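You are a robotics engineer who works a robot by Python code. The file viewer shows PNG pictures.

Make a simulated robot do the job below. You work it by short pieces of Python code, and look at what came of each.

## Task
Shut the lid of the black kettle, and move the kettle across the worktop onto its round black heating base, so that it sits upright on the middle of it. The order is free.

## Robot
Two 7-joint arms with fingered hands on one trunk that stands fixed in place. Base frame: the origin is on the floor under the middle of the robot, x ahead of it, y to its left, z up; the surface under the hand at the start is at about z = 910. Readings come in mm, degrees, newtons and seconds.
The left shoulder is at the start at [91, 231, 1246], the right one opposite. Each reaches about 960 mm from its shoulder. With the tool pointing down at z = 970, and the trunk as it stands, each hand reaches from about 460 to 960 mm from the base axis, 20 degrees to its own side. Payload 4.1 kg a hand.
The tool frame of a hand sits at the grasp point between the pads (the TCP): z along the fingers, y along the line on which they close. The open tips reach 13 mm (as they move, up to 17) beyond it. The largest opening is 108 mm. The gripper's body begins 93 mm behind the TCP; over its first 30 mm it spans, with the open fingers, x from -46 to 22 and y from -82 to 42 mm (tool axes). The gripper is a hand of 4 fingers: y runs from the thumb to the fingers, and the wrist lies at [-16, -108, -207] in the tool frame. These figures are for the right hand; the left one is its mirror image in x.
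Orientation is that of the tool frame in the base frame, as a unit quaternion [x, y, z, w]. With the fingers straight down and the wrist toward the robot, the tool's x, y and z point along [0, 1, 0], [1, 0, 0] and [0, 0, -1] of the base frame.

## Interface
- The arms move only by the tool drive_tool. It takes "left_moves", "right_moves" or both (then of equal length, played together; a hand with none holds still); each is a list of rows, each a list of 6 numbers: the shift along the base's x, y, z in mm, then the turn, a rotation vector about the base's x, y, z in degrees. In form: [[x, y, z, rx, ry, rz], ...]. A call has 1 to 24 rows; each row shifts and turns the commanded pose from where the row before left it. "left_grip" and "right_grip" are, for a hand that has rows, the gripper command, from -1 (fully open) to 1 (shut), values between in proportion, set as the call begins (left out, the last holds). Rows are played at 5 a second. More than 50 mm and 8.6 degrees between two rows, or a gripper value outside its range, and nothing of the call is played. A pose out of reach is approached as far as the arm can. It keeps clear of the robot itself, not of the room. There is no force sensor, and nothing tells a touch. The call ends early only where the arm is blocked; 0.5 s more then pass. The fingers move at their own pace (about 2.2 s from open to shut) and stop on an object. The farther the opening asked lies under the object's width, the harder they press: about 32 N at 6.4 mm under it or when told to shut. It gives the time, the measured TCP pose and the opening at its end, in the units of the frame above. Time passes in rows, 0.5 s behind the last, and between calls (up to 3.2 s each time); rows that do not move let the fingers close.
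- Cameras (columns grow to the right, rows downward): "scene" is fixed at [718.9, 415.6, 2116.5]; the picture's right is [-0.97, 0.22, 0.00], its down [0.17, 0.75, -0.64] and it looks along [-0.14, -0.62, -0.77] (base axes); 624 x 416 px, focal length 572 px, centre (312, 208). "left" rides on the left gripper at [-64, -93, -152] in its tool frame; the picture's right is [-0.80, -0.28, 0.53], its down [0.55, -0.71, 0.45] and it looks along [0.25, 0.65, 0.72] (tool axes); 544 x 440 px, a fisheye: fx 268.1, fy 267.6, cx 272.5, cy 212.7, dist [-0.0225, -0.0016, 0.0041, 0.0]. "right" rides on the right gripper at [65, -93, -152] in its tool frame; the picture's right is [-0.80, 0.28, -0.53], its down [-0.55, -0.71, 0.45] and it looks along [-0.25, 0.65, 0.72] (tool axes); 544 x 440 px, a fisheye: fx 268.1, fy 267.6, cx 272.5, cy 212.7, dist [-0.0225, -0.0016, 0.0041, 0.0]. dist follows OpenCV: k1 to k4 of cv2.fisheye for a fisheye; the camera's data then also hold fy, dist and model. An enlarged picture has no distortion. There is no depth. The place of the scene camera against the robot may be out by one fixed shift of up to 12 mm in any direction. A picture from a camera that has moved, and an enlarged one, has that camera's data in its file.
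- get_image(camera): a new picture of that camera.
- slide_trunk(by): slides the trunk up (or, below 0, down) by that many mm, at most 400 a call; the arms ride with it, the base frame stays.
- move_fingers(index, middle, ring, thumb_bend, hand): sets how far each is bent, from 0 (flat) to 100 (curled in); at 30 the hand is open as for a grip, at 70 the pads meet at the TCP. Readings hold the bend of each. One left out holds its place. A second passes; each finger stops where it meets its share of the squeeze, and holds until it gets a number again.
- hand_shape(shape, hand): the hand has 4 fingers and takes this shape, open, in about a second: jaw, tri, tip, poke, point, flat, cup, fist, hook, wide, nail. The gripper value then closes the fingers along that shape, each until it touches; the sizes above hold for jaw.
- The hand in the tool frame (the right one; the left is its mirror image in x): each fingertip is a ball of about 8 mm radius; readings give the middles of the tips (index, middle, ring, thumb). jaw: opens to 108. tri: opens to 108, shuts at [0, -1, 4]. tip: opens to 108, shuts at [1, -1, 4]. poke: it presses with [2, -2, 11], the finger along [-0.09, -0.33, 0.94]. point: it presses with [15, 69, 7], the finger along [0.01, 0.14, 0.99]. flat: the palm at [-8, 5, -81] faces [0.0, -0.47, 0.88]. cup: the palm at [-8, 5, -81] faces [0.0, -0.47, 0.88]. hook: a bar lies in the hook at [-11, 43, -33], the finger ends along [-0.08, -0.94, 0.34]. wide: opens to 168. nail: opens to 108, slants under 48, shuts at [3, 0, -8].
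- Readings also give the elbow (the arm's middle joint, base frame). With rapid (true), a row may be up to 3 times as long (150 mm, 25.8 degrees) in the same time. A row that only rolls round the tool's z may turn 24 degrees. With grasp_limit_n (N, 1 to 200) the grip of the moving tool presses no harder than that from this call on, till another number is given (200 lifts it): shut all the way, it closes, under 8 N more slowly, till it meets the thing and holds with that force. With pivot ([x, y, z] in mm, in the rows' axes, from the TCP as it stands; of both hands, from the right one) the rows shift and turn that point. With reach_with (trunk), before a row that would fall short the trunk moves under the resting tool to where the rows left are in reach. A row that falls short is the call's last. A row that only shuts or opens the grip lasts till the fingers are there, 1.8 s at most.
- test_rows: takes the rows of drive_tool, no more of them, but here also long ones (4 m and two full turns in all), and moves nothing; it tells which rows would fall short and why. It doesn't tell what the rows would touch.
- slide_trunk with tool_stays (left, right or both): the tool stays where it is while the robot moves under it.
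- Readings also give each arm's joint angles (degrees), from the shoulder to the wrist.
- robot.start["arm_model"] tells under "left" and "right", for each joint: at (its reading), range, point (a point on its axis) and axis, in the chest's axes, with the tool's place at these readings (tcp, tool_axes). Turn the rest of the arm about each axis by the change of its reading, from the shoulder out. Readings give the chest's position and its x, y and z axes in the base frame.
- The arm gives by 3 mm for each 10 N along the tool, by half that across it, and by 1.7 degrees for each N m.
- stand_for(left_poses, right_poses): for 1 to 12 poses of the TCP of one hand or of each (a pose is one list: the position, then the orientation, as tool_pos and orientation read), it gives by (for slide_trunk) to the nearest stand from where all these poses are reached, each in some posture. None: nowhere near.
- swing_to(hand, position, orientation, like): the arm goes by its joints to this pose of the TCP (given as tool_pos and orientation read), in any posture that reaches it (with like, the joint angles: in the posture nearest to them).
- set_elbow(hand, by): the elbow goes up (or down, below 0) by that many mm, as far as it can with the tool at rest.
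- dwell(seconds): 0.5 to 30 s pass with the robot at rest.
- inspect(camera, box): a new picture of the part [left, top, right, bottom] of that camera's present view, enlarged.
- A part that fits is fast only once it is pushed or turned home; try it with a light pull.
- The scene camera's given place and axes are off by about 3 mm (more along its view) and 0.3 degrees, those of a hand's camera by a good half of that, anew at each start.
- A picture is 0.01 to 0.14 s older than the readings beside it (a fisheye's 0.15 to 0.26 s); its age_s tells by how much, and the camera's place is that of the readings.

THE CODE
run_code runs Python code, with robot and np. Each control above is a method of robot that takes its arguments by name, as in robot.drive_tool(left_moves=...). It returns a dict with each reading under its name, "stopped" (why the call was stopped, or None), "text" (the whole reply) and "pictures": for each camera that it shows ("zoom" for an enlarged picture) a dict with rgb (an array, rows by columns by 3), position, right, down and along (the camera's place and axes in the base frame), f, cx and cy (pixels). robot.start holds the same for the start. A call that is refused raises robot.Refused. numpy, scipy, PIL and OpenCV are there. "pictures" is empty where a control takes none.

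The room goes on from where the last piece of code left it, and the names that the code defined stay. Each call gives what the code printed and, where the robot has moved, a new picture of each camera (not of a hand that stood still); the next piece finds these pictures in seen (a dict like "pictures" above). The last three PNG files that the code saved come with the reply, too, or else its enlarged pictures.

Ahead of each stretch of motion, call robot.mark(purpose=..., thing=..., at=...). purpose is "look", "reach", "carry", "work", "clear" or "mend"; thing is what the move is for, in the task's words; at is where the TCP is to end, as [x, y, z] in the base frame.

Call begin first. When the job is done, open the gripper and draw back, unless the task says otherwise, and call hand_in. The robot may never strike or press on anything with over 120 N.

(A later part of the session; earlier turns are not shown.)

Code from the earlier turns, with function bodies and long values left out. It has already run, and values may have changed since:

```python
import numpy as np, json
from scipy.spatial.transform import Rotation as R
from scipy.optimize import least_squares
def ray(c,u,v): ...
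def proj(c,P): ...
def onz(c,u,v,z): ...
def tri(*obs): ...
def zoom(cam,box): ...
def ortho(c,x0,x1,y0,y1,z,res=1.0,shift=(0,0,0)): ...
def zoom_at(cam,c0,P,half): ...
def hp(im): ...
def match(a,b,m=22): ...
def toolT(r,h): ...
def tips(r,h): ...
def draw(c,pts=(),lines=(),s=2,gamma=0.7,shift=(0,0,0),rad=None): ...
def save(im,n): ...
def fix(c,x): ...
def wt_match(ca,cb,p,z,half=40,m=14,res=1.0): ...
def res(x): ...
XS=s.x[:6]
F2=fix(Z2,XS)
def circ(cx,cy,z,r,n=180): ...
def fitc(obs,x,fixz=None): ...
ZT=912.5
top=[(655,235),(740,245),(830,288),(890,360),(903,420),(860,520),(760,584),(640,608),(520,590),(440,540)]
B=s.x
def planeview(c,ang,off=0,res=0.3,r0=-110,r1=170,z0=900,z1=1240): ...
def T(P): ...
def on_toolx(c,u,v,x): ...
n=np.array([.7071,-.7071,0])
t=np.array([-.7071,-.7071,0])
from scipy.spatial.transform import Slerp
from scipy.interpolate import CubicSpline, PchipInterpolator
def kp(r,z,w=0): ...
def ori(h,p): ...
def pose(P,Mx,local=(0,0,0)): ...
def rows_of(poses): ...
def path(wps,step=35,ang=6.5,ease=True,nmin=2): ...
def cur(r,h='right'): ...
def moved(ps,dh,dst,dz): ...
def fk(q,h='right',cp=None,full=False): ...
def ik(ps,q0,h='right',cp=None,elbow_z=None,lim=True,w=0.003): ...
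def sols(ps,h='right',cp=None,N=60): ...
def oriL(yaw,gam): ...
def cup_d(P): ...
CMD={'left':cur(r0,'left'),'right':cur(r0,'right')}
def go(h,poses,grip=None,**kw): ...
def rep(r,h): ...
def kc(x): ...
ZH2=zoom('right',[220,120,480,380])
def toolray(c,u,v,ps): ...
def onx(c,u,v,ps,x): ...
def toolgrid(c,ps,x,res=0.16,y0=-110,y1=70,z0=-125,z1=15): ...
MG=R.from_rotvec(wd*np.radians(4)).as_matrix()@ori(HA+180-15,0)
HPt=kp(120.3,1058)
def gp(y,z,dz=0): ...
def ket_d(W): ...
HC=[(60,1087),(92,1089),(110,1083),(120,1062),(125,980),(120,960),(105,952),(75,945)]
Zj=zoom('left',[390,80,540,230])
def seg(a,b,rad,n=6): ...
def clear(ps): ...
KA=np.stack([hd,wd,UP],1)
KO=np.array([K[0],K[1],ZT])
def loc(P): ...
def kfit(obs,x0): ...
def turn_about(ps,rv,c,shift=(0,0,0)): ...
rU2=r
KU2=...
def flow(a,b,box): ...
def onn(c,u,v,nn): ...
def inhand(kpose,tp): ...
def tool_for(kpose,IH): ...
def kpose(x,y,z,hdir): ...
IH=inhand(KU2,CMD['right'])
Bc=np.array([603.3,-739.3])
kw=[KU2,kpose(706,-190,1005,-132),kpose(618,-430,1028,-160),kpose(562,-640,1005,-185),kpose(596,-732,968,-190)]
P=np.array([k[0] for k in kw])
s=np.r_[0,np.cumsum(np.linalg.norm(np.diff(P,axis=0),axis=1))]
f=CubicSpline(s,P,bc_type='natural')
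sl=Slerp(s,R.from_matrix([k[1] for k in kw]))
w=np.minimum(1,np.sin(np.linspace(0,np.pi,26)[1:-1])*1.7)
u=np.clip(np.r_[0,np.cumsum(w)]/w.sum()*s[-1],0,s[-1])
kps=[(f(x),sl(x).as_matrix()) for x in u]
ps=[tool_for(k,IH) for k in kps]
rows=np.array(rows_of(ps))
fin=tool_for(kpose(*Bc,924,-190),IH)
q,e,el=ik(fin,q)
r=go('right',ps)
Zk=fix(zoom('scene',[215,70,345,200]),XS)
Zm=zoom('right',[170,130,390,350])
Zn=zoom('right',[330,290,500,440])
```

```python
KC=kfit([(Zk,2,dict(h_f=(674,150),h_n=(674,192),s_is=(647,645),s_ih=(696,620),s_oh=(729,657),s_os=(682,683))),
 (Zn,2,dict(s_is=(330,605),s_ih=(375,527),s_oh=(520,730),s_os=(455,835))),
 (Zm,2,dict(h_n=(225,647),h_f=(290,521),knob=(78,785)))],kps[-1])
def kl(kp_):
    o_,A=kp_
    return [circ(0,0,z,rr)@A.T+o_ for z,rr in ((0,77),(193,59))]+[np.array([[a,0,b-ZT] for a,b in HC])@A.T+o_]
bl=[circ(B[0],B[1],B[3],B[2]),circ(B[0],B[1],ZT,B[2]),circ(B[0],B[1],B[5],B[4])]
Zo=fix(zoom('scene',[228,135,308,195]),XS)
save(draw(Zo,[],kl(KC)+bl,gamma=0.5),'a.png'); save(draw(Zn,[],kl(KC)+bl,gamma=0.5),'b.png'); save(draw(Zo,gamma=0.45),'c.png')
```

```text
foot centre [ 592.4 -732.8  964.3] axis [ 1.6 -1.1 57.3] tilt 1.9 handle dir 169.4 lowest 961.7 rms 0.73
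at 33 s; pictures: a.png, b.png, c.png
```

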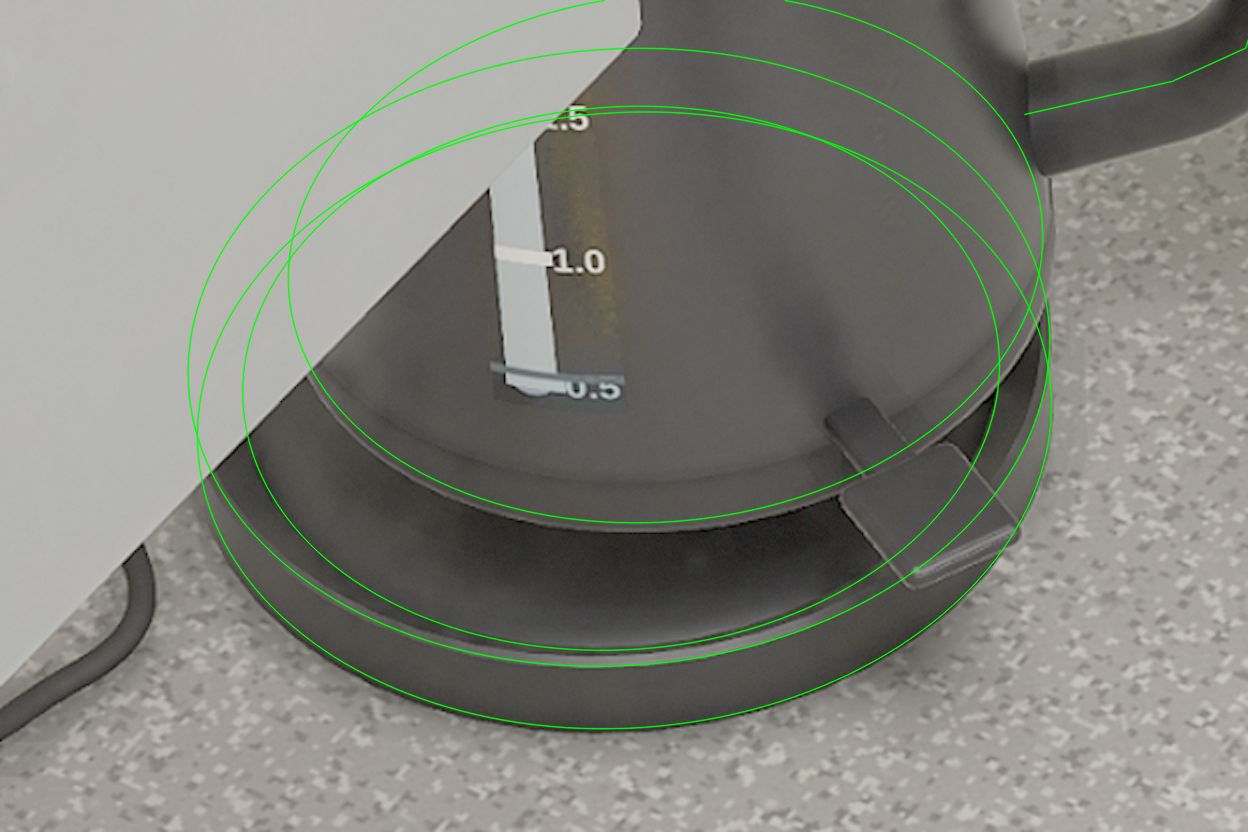

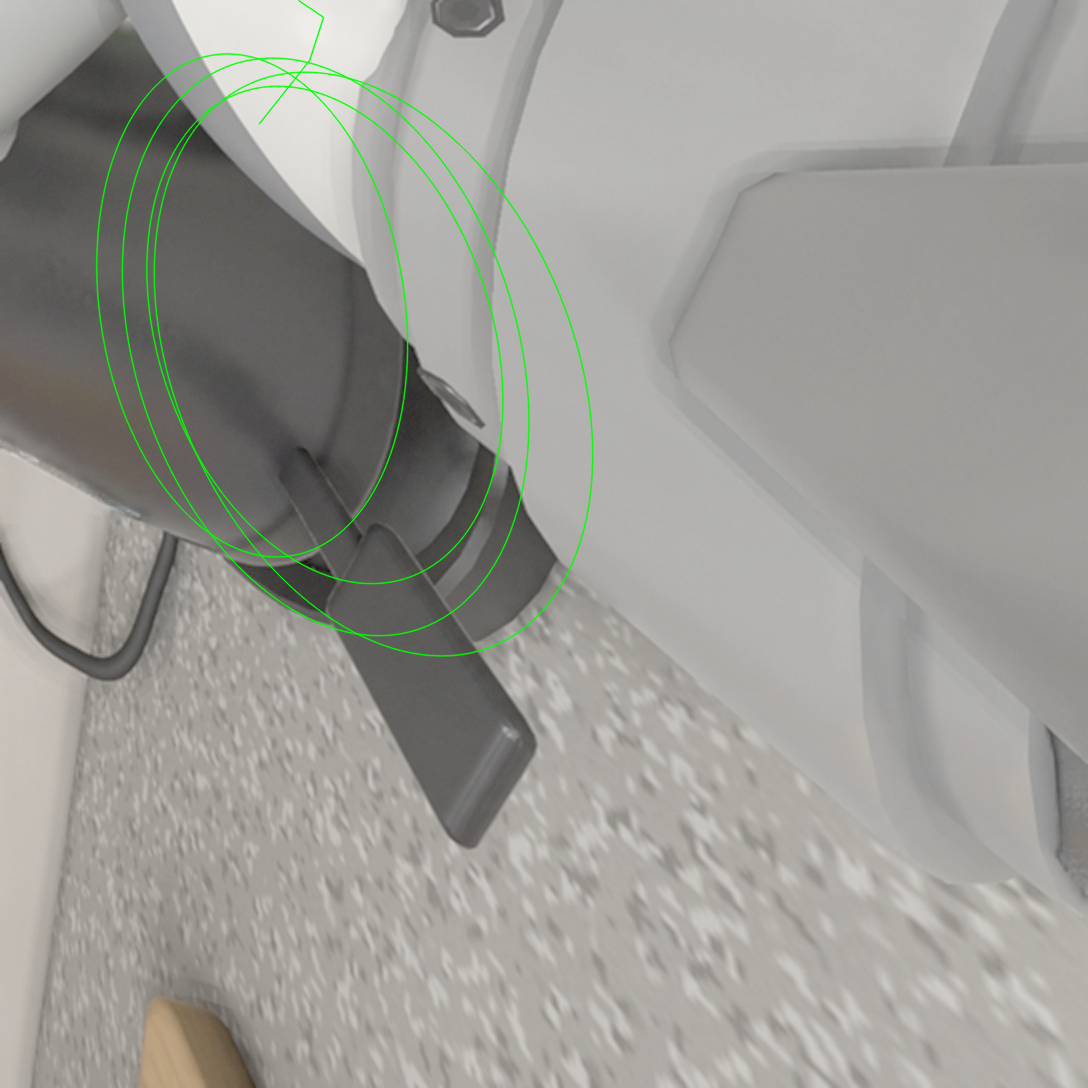

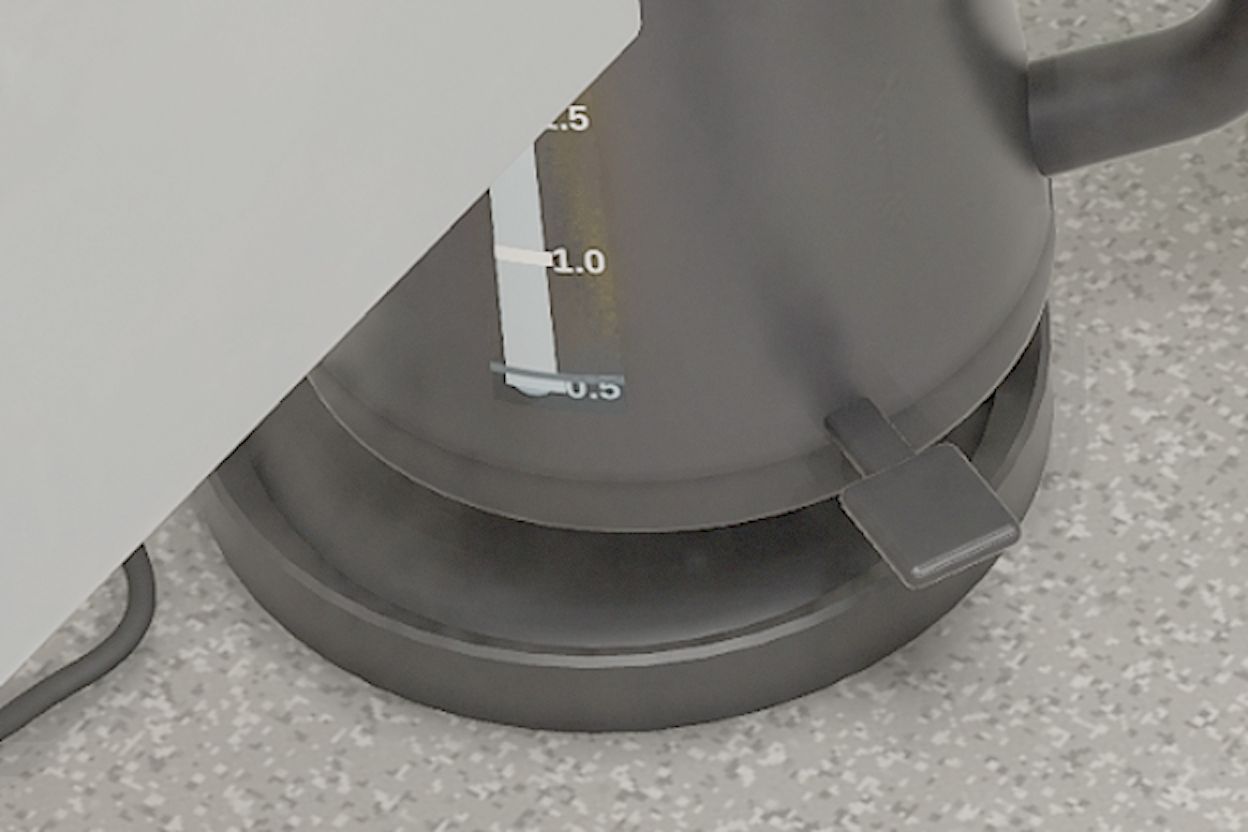

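```python
def cres(c,s,pts,cen,A,rad):
    out=[]
    for u,v in pts:
        o,d=ray(c,u/s,v/s); C=circ(0,0,0,rad,1440)@A.T+cen
        e=np.linalg.norm(np.cross(C-o,d),axis=1); i=e.argmin()
        tg=C[(i+1)%1440]-C[i-1]; nn=np.cross(tg,d); nn/=np.linalg.norm(nn); out.append((C[i]-o)@nn)
    return out
I3=np.eye(3)
bo_s=[(230,545),(330,655),(480,720),(600,732),(760,711),(900,648),(1025,520)]
to_s=[(250,530),(340,603),(480,655),(600,667),(720,655),(830,621)]
bo_n=[(556,562),(530,603),(490,634)]; to_n=[(510,470),(495,530),(470,572),(445,595)]
ft_s=[(312,378),(380,455),(480,508),(620,532),(740,522),(830,497),(960,417),(1020,345),(1050,285)]
ft_n=[(403,350),(397,410),(378,480),(357,513),(310,556),(270,566),(230,556)]
def fb(x):
    return cres(Zo,2,bo_s,np.array([x[0],x[1],x[3]]),I3,x[2])+cres(Zo,2,to_s,np.array([x[0],x[1],x[4]]),I3,x[2])+cres(Zn,2,bo_n,np.array([x[0],x[1],x[3]]),I3,x[2])+cres(Zn,2,to_n,np.array([x[0],x[1],x[4]]),I3,x[2])+cres(F2,2,top,np.array([x[0],x[1],x[4]]),I3,x[2])
s=least_squares(fb,[603,-740,89.3,912.5,931.4],diff_step=1e-4); print('base',s.x,np.abs(s.fun).max()); B2=s.x
def ff(x): return cres(Zo,2,ft_s,x[:3],KC[1],x[3])+cres(Zn,2,ft_n,x[:3],KC[1],x[3])
s=least_squares(ff,[*KC[0],77],diff_step=1e-4); print('foot',s.x,np.abs(s.fun).max()); FT=s.x
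```

```text
base [ 602.2 -745.2   89.5  905.8  925.9] 2.0699818622832855
foot [ 592.5 -732.8  965.3   79. ] 1.6105321460702993
at 33 s; pictures: none, as the robot has not moved
```

```python
Zs=fix(zoom('scene',[250,170,330,240]),XS)
RC=robot.get_image(camera='right')['pictures']['right']
for z in (908,910,912.5):
    for p2 in [(590,-600),(620,-590),(570,-590)]:
        print(z,p2,'near-scene',wt_match(Zn,Zs,p2,z,half=28,m=14,res=0.5)*[.5,.5,1],'near-start',wt_match(Zn,ZH2,p2,z,half=28,m=14,res=0.5)*[.5,.5,1])
for zt in (908,910,912.5):
    f1=lambda x: cres(Zo,2,bo_s,np.array([x[0],x[1],zt]),I3,89.4)+cres(Zo,2,to_s,np.array([x[0],x[1],zt+19.5]),I3,89.4)+cres(F2,2,top,np.array([x[0],x[1],zt+19.5]),I3,89.4)
    f2=lambda x: cres(Zn,2,bo_n,np.array([x[0],x[1],zt]),I3,89.4)+cres(Zn,2,to_n,np.array([x[0],x[1],zt+19.5]),I3,89.4)+cres(Zn,2,[(240,570),(280,602),(325,622)],np.array([x[0],x[1],zt]),I3,89.4)[:0]
    print(zt,least_squares(f1,[603,-740],diff_step=1e-4).x,least_squares(f2,[603,-740],diff_step=1e-4).x)
print(Zn['position'])
save(np.hstack([ortho(Zn,500,720,-780,-520,911,0.5),ortho(Zs,500,720,-780,-520,911,0.5)]),'a.png')
```

```text
908 (590, -600) near-scene [ 4.2 -0.5  0.3] near-start [ 0.7 -0.1  0.3]
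908 (620, -590) near-scene [-7.  -4.7  0.1] near-start [ 1.4 -1.6  0.1]
908 (570, -590) near-scene [ 4.1 -0.3  0.1] near-start [0.6 0.2 0.1]
910 (590, -600) near-scene [ 2.6 -1.9  0.3] near-start [ 0.5 -0.8  0.3]
910 (620, -590) near-scene [ 2.8 -2.5  0.1] near-start [ 0.9 -2.3  0.1]
910 (570, -590) near-scene [ 2.5 -1.8  0.2] near-start [ 0.3 -0.4  0.2]
912.5 (590, -600) near-scene [ 0.5 -3.7  0.4] near-start [ 0.  -1.5  0.3]
912.5 (620, -590) near-scene [ 0.5 -4.1  0.1] near-start [ 0.6 -4.3  0.1]
912.5 (570, -590) near-scene [ 0.6 -3.6  0.2] near-start [-0.1 -1.2  0.2]
908 [ 602.1 -743.2] [ 607.6 -743.3]
910 [ 602.3 -741.4] [ 606.1 -742.7]
912.5 [ 602.6 -739.1] [ 604.3 -741.8]
[ 423.9 -577.5 1147.2]
at 33 s; pictures: a.png
```

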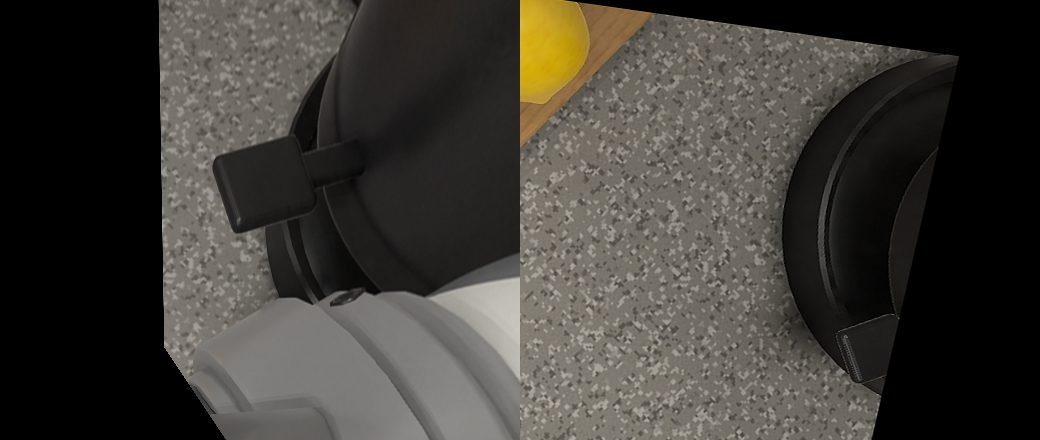

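```python
KC=(FT[:3].copy(),KC[1]); IH=inhand(KC,CMD['right'])
Bc=np.array([603.6,-741.3])
kw=[KC,kpose(602,-740,950,169.4),kpose(*Bc,933,169.4)]
kps=path(kw,step=9,ang=1); ps=[tool_for(k,IH) for k in kps]
fin=tool_for(kpose(*Bc,922,169.4),IH)
robot.mark(purpose='carry',thing='black kettle',at=[float(v) for v in fin[0]])
r=go('right',ps); rD=r
Zo=fix(zoom('scene',[228,135,308,195]),XS); Zn=zoom('right',[330,290,500,440]); Zk=fix(zoom('scene',[215,70,345,200]),XS)
save(draw(Zo,gamma=0.45),'a.png'); save(draw(Zn,gamma=0.5),'b.png'); save(draw(Zk,[],kl(kps[-1]),gamma=0.6),'c.png')
```

```text
stopped None pos [ 539.7 -736.8 1097.4] err [ 1.9 -1.9  0.4] rot err [0.1 0.2 0. ]
 q [28.6, 91.6, -75.2, 98.5, -21.7, -95.4, -117.9] elbow [151.8, -616.2, 1220.3] chest [6.0, -5.2, 1218.8]
 tips [[4.0, -19.5, -31.9], [-11.2, -9.2, -59.1], [-26.6, -19.5, -58.4], [-10.0, -83.2, -8.5]] bend [87.0, 98.0, 95.0, 0.0] w 53.5
at 36 s; pictures: scene, right, a.png, b.png, c.png
```

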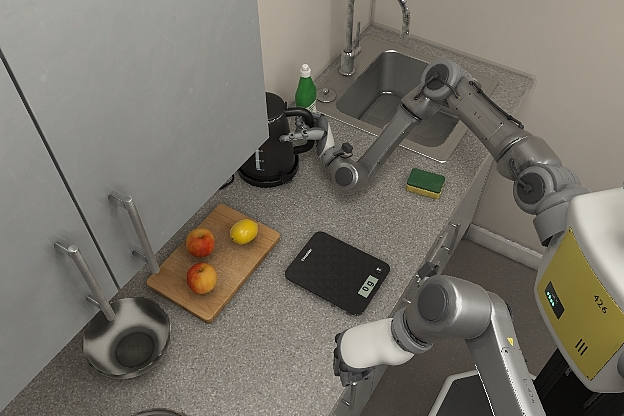

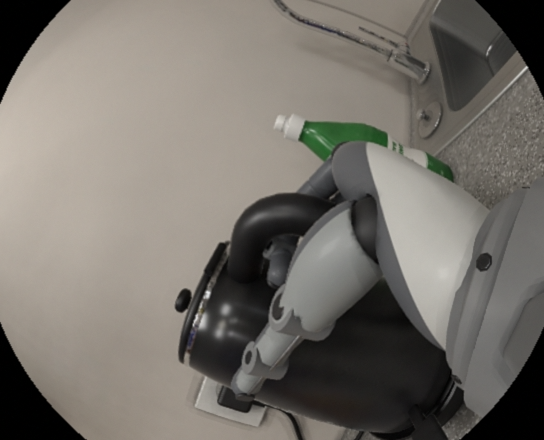

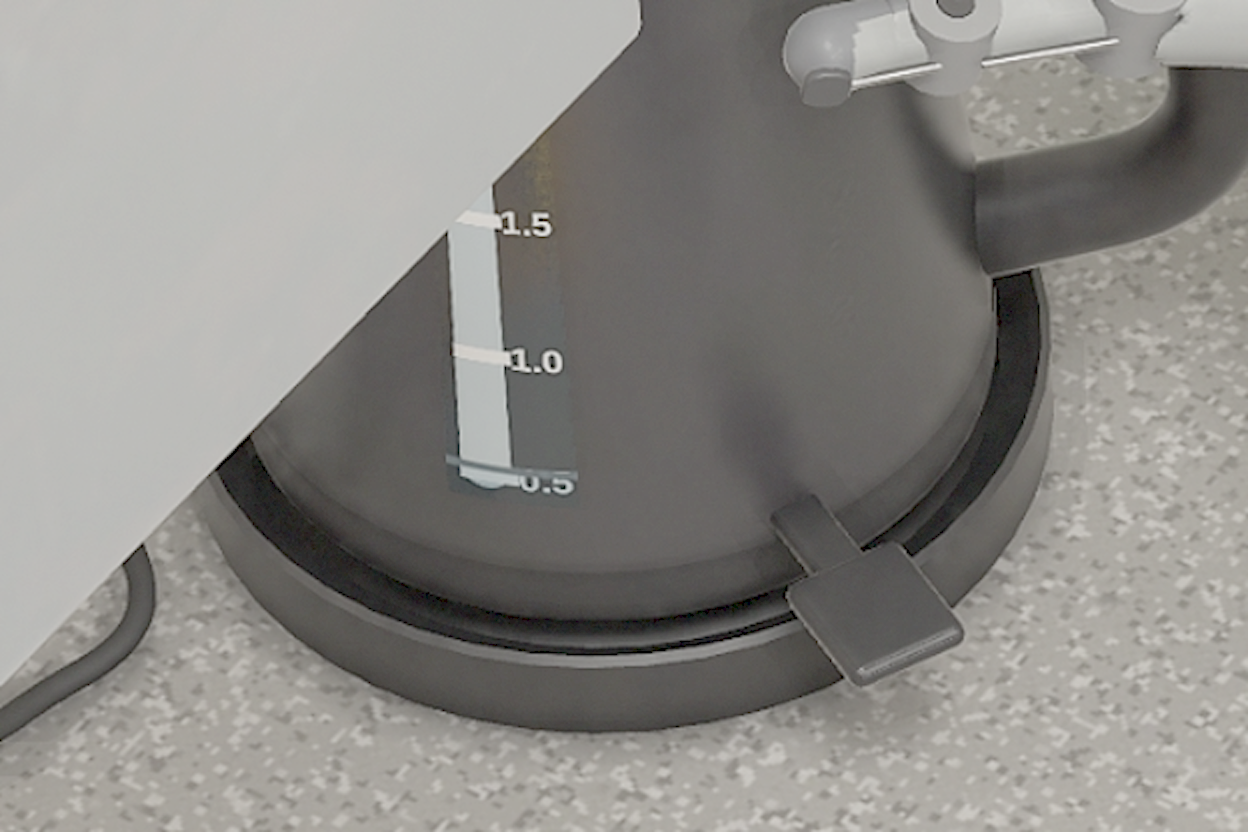

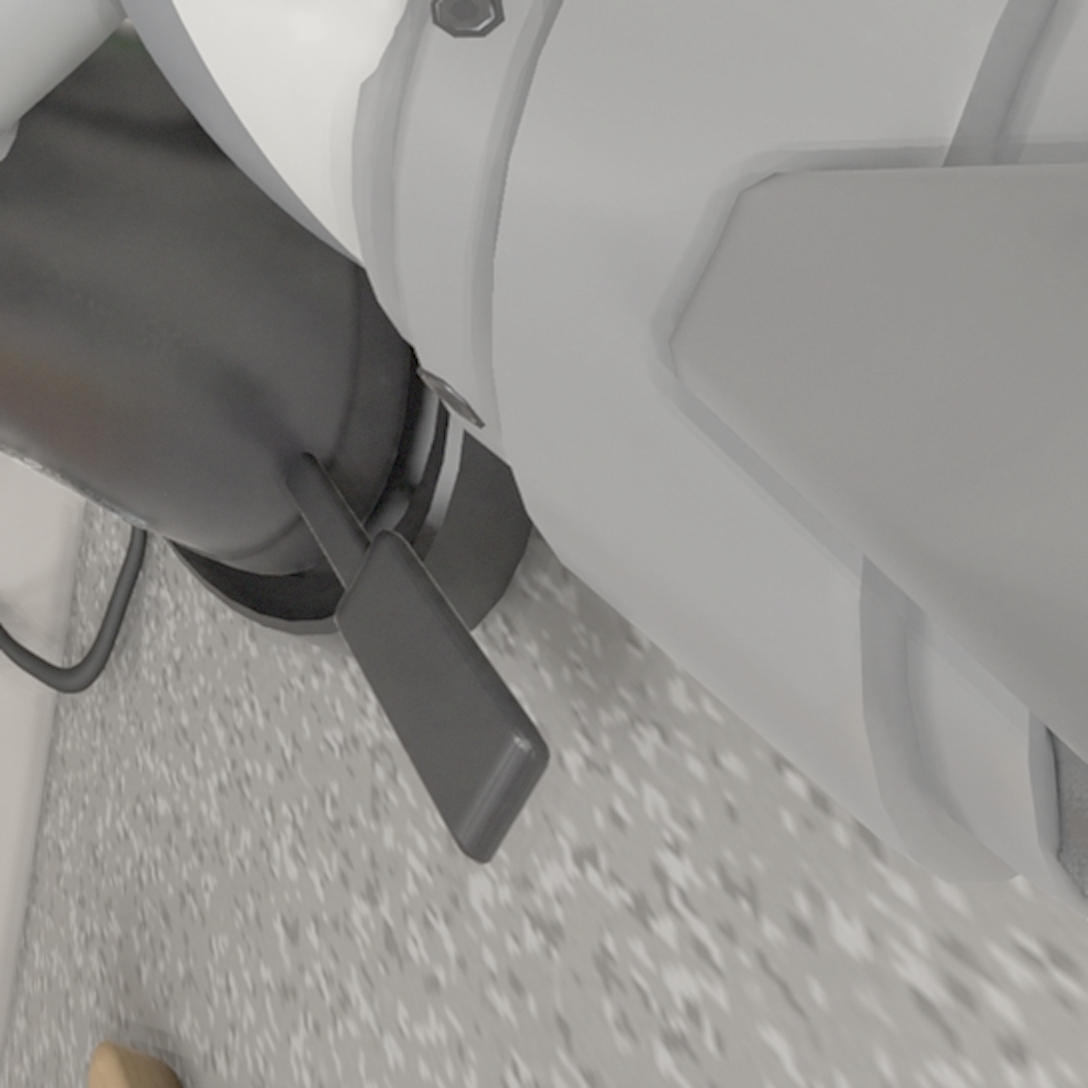

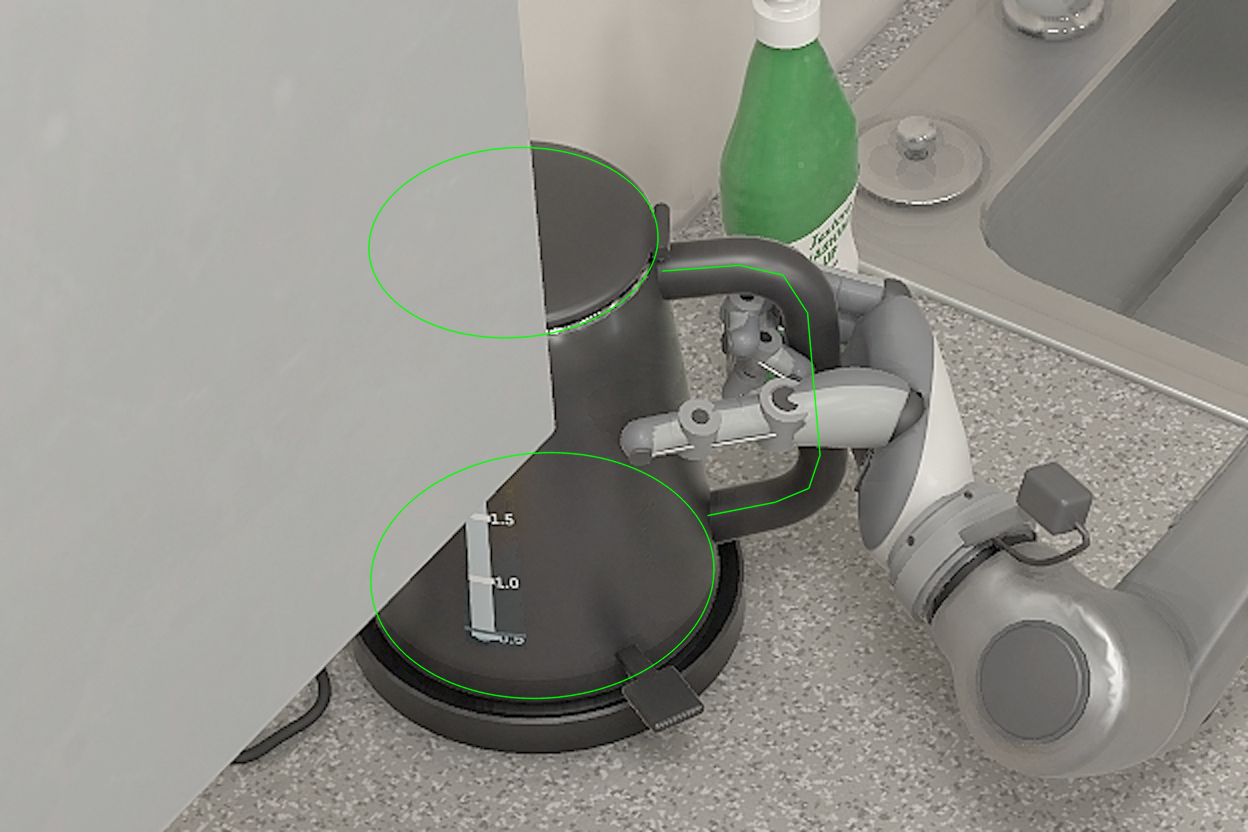

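```python
Zm=zoom('right',[170,130,390,350])
KD=kfit([(Zk,2,dict(h_f=(661,209),h_n=(661,252))),(Zo,2,dict(s_is=(788,590),s_ih=(897,541),s_oh=(962,625),s_os=(857,674))),
 (Zn,2,dict(s_is=(339,613),s_ih=(385,534),s_oh=(531,742),s_os=(468,848)))],kps[-1])
ft_s=[(252,440),(300,505),(380,567),(480,606),(590,620),(700,611),(780,588),(900,520),(960,450),(993,370)]
ft_n=[(413,360),(408,405),(390,470),(368,517),(325,565),(280,575)]
for A in (KD[1],kps[-1][1]):
    def ff(x): return cres(Zo,2,ft_s,x[:3],A,78.8)+cres(Zn,2,ft_n,x[:3],A,78.8)
    s=least_squares(ff,[*KD[0]],diff_step=1e-4); print('foot',s.x,np.abs(s.fun).max())
bo_n=[(532,525),(515,580),(475,628)]; to_n=[(465,435),(455,490),(438,535),(425,558),(170,543),(200,583),(250,612),(300,621),(330,617)]
for zt in (910,912.5):
    f2=lambda x: cres(Zn,2,bo_n,np.array([x[0],x[1],zt]),I3,89.4)+cres(Zn,2,to_n,np.array([x[0],x[1],zt+19.5]),I3,89.4)
    s=least_squares(f2,[603,-740],diff_step=1e-4); print(zt,s.x,np.abs(s.fun).max())
save(np.zeros((8,8,3),np.uint8),'a.png')
```

```text
foot centre [ 601.5 -742.6  933.3] axis [ 0.8  1.  57.3] tilt 1.2 handle dir 168.7 lowest 931.7 rms 0.54
foot [ 602.8 -740.8  935. ] 1.4928601442026908
foot [ 603.2 -740.6  934.1] 1.5209124407811625
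910 [ 605.6 -743.7] 1.854545325872768
912.5 [ 603.  -742.8] 1.6650685805242877
at 36 s; pictures: a.png
```

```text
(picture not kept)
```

```python
p_,M_=CMD['right']
ps=[(p_+np.array([0.6,-0.8,0])*min(1,dz/6)-[0,0,dz],M_) for dz in (0,3,6.5,9.5,12,13.5)]
r=go('right',ps); rE=r
Zo=fix(zoom('scene',[228,135,308,195]),XS); Zn=zoom('right',[330,290,500,440]); Zk=fix(zoom('scene',[215,70,345,200]),XS); Zm=zoom('right',[170,130,390,350])
save(draw(Zo,gamma=0.45),'a.png'); save(draw(Zn,gamma=0.5),'b.png'); save(draw(Zk,gamma=0.6),'c.png')
```

```text
stopped None pos [ 537.6 -735.4 1088.9] err [-0.8  0.3  5.4] rot err [-0.  -0.1  0.1]
 q [28.4, 90.3, -75.4, 96.8, -22.3, -95.2, -117.3] elbow [151.8, -613.2, 1212.5] chest [4.4, -0.8, 1219.7]
 tips [[4.0, -19.5, -31.9], [-10.2, -9.8, -60.9], [-26.6, -19.5, -58.4], [-10.0, -83.2, -8.5]] bend [87.0, 99.0, 95.0, 0.0] w 53.6
at 37 s; pictures: scene, right, a.png, b.png, c.png
```

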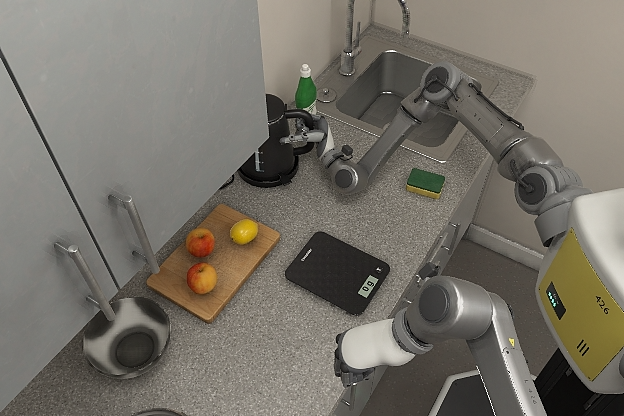

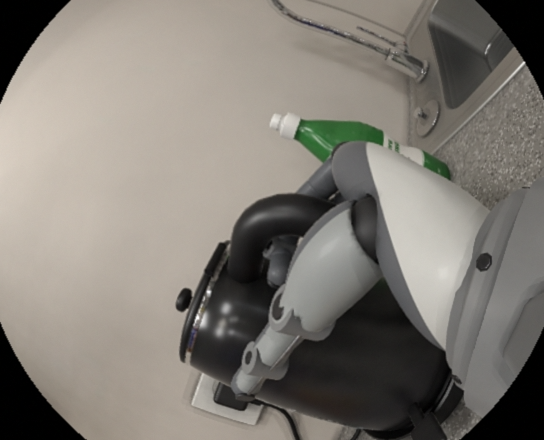

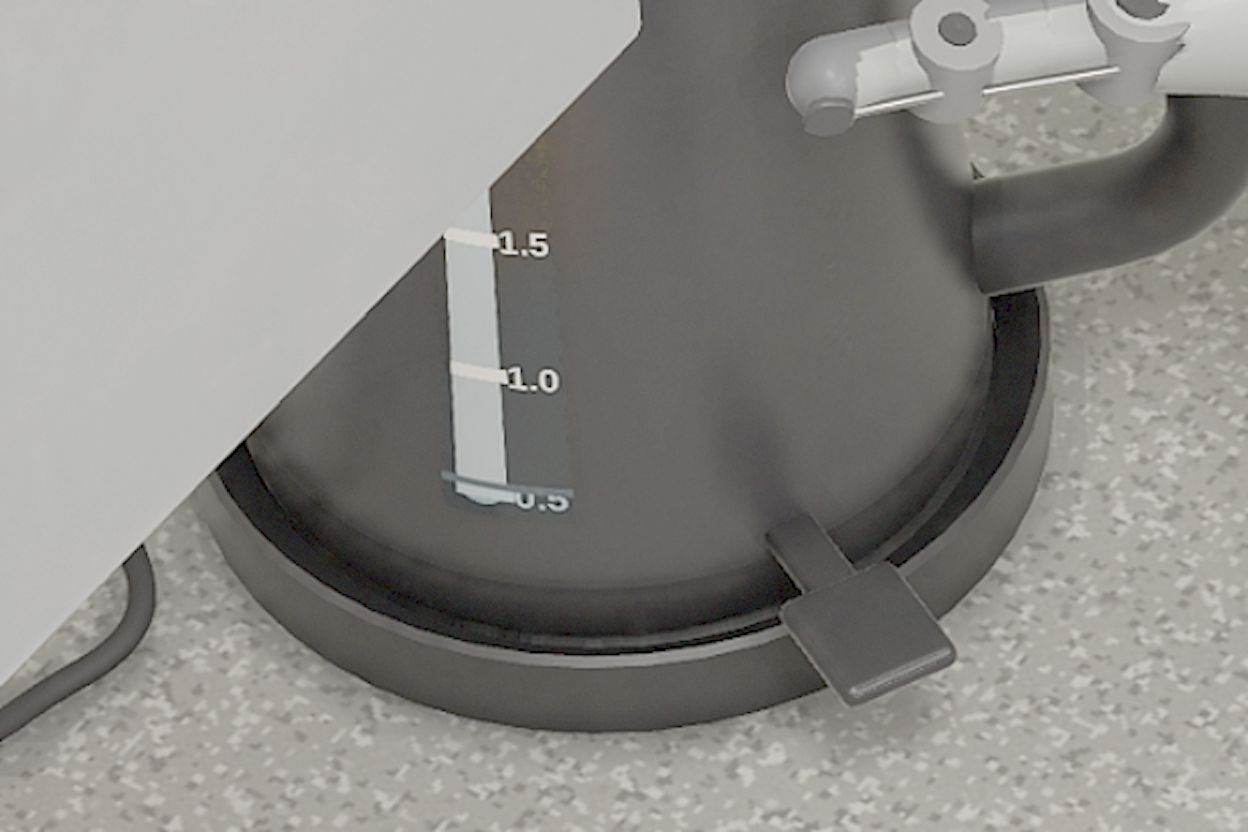

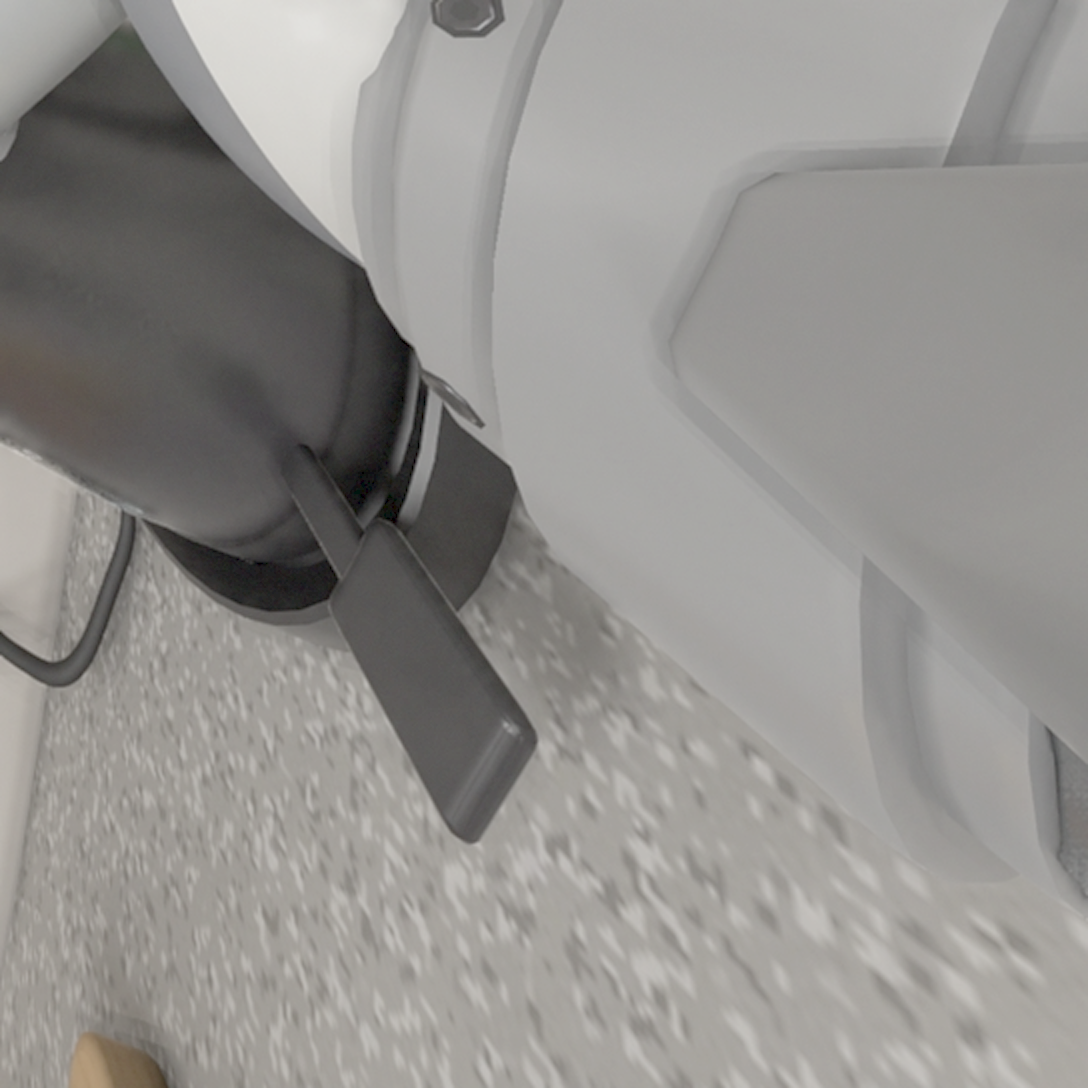

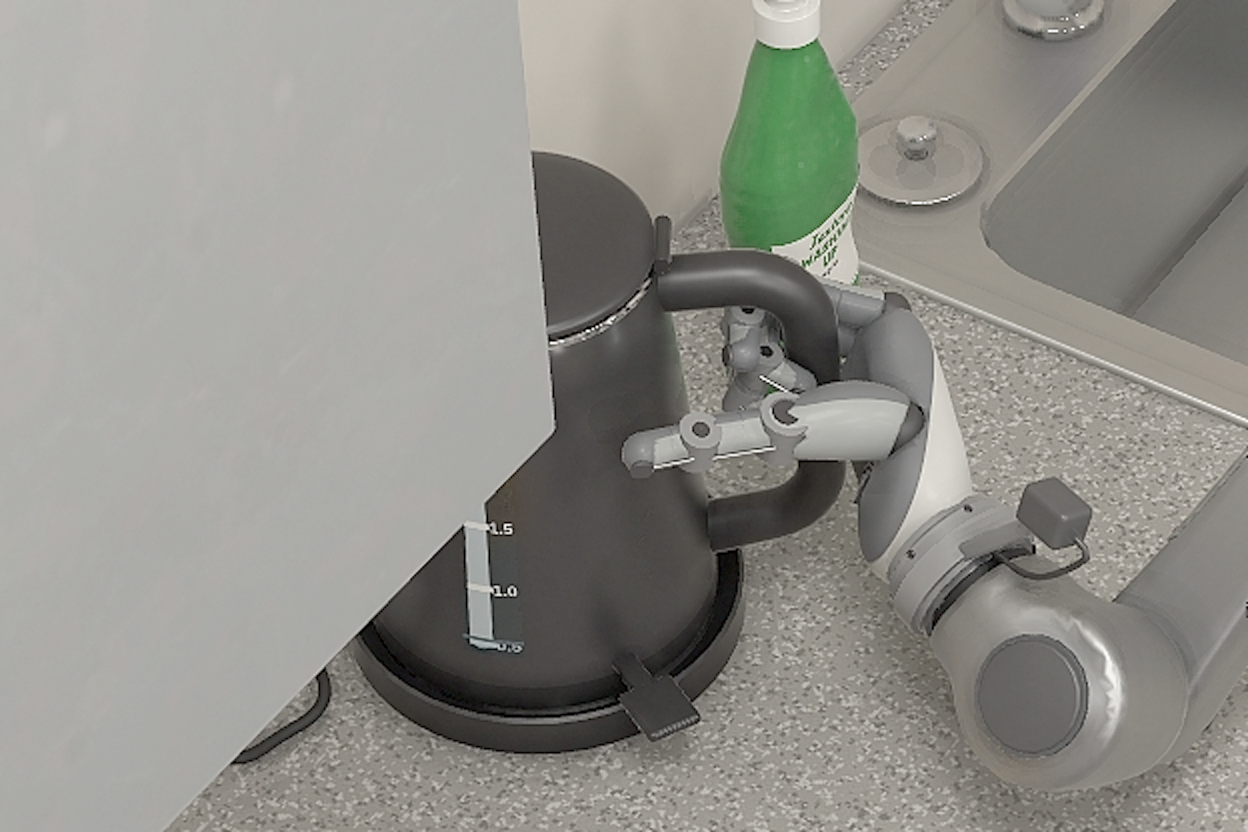

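```python
KE=kfit([(Zk,2,dict(h_f=(662,220),h_n=(662,264))),(Zo,2,dict(s_is=(780,610),s_ih=(887,561),s_oh=(955,646),s_os=(848,695))),
 (Zn,2,dict(s_is=(332,599),s_ih=(379,521),s_oh=(519,723),s_os=(455,829)))],KD)
# in the first kettle frame, so that the same clearance model serves
KF=kpose(603.5,-741,KE[0][2],np.degrees(np.arctan2(KE[1][1,0],KE[1][0,0])))
def to0(ps): return (KO+KA@(KF[1].T@(ps[0]-KF[0])),KA@KF[1].T@ps[1])
def from0(ps): return (KF[0]+KF[1]@(KA.T@(ps[0]-KO)),KF[1]@KA.T@ps[1])
now0=to0(CMD['right']); meas0=to0(cur(rE))
print('rel rot',np.degrees(R.from_matrix(now0[1]@MG.T).as_rotvec())@KA,'handle pt',(HPt-now0[0])@now0[1],(HPt-meas0[0])@meas0[1])
print(clear(meas0)); print(clear(now0))
def gpp(y,z,fr,dz=0):
    Mx=Slerp([0,1],R.from_matrix([MG,now0[1]]))(fr).as_matrix()
    return pose(HPt+[0,0,dz],Mx,(8,y,z))
wp=[now0,gpp(2,-54,0.55,1),gpp(-14,-51,0.15,-1),gp(-34,-38),gp(-44,-15),gp(-46,15)]
ex=path(wp,step=11,ang=3.5,ease=False)
for x in ex: print(((HPt-x[0])@x[1]),clear(x))
bot_xy=np.array([458,-878.])
print('bottle',min(np.linalg.norm((np.array([[10,45,-33],[10,48,-90],[-28,45,-36]])@from0(x)[1].T+from0(x)[0])[:,:2]-bot_xy,axis=1).min() for x in ex))
```

```text
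foot centre [ 603.1 -745.4  928.3] axis [ 0.3  1.9 57.3] tilt 1.9 handle dir 168.5 lowest 925.8 rms 0.82
rel rot [ 3.9 16.2  1.1] handle pt [ 10.6   5.6 -55.6] [  5.3   5.6 -56.7]
{'index': (-3.4, 11.0), 'middle': (9.9, 7.0), 'ring': (4.2, 2.7), 'thumb': (24.3, 17.7)}
{'index': (1.9, 9.6), 'middle': (9.8, 5.6), 'ring': (4.0, 1.4), 'thumb': (24.0, 16.5)}
[ 10.6   5.6 -55.6] {'index': (1.9, 9.6), 'middle': (9.8, 5.6), 'ring': (4.0, 1.4), 'thumb': (24.0, 16.5)}
[  8.5   4.9 -55.4] {'index': (2.0, 9.9), 'middle': (10.6, 6.9), 'ring': (4.7, 3.7), 'thumb': (24.0, 16.2)}
[  7.3   2.8 -54.5] {'index': (3.2, 10.7), 'middle': (12.8, 8.7), 'ring': (6.5, 6.5), 'thumb': (22.9, 15.3)}
[  7.9  -2.1 -53.5] {'index': (6.2, 11.9), 'middle': (16.0, 10.9), 'ring': (11.6, 9.5), 'thumb': (19.0, 12.5)}
[  9.6 -11.3 -51.9] {'index': (11.0, 15.0), 'middle': (13.1, 15.0), 'ring': (12.4, 14.5), 'thumb': (11.4, 8.2)}
[  8.1 -19.5 -47.8] {'index': (8.8, 21.8), 'middle': (9.1, 22.3), 'ring': (7.1, 22.1), 'thumb': (7.0, 8.3)}
[  6.7 -28.5 -42.1] {'index': (7.3, 30.8), 'middle': (7.1, 31.7), 'ring': (4.1, 31.6), 'thumb': (5.8, 10.8)}
[  5.7 -36.3 -35.8] {'index': (8.4, 40.0), 'middle': (8.2, 41.1), 'ring': (4.9, 41.0), 'thumb': (3.5, 15.3)}
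[  5.  -40.9 -26.5] {'index': (8.4, 50.5), 'middle': (8.9, 51.5), 'ring': (5.9, 51.5), 'thumb': (6.4, 23.8)}
[  4.2 -43.7 -16.1] {'index': (10.3, 61.0), 'middle': (11.3, 62.0), 'ring': (9.2, 62.1), 'thumb': (9.5, 33.9)}
[  3.5 -45.7  -6.3] {'index': (14.6, 70.7), 'middle': (16.0, 71.7), 'ring': (14.6, 71.8), 'thumb': (12.9, 43.6)}
[  2.8 -46.4   4. ] {'index': (20.3, 80.3), 'middle': (21.8, 81.4), 'ring': (21.2, 81.5), 'thumb': (17.7, 53.8)}
[  2.1 -45.9  14.6] {'index': (26.9, 89.9), 'middle': (28.5, 90.9), 'ring': (28.5, 91.2), 'thumb': (23.9, 64.5)}
bottle 87.32649569954971
at 37 s; pictures: none, as the robot has not moved
```

```python
endp=from0(gp(-40,85,45))
robot.mark(purpose='clear',thing='black kettle',at=[float(v) for v in endp[0]])
r=robot.move_fingers(index=82,middle=82,ring=83,hand='right'); rR=r; rep(r,'right')
Zo=fix(zoom('scene',[228,135,308,195]),XS); Zn=zoom('right',[330,290,500,440]); Zk=fix(zoom('scene',[215,70,345,200]),XS); Zm=zoom('right',[170,130,390,350])
save(draw(Zo,gamma=0.45),'a.png'); save(draw(Zn,gamma=0.5),'b.png'); save(draw(Zm,[],kl(KF),gamma=0.6),'c.png')
```

```text
stopped None pos [ 537.3 -736.  1087. ] err [-1.1 -0.3  3.5] rot err [ 0.1 -1.1  0.1]
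 q [28.2, 89.9, -75.3, 96.4, -22.5, -95.7, -116.2] elbow [155.1, -616.3, 1208.6] chest [3.1, -2.8, 1218.9]
 tips [[3.6, -19.1, -21.1], [-10.1, -13.1, -34.6], [-28.4, -19.7, -31.2], [-10.0, -83.2, -8.5]] bend [83.0, 87.0, 84.0, 0.0] w 51.3
at 38 s; pictures: scene, a.png, b.png, c.png
```

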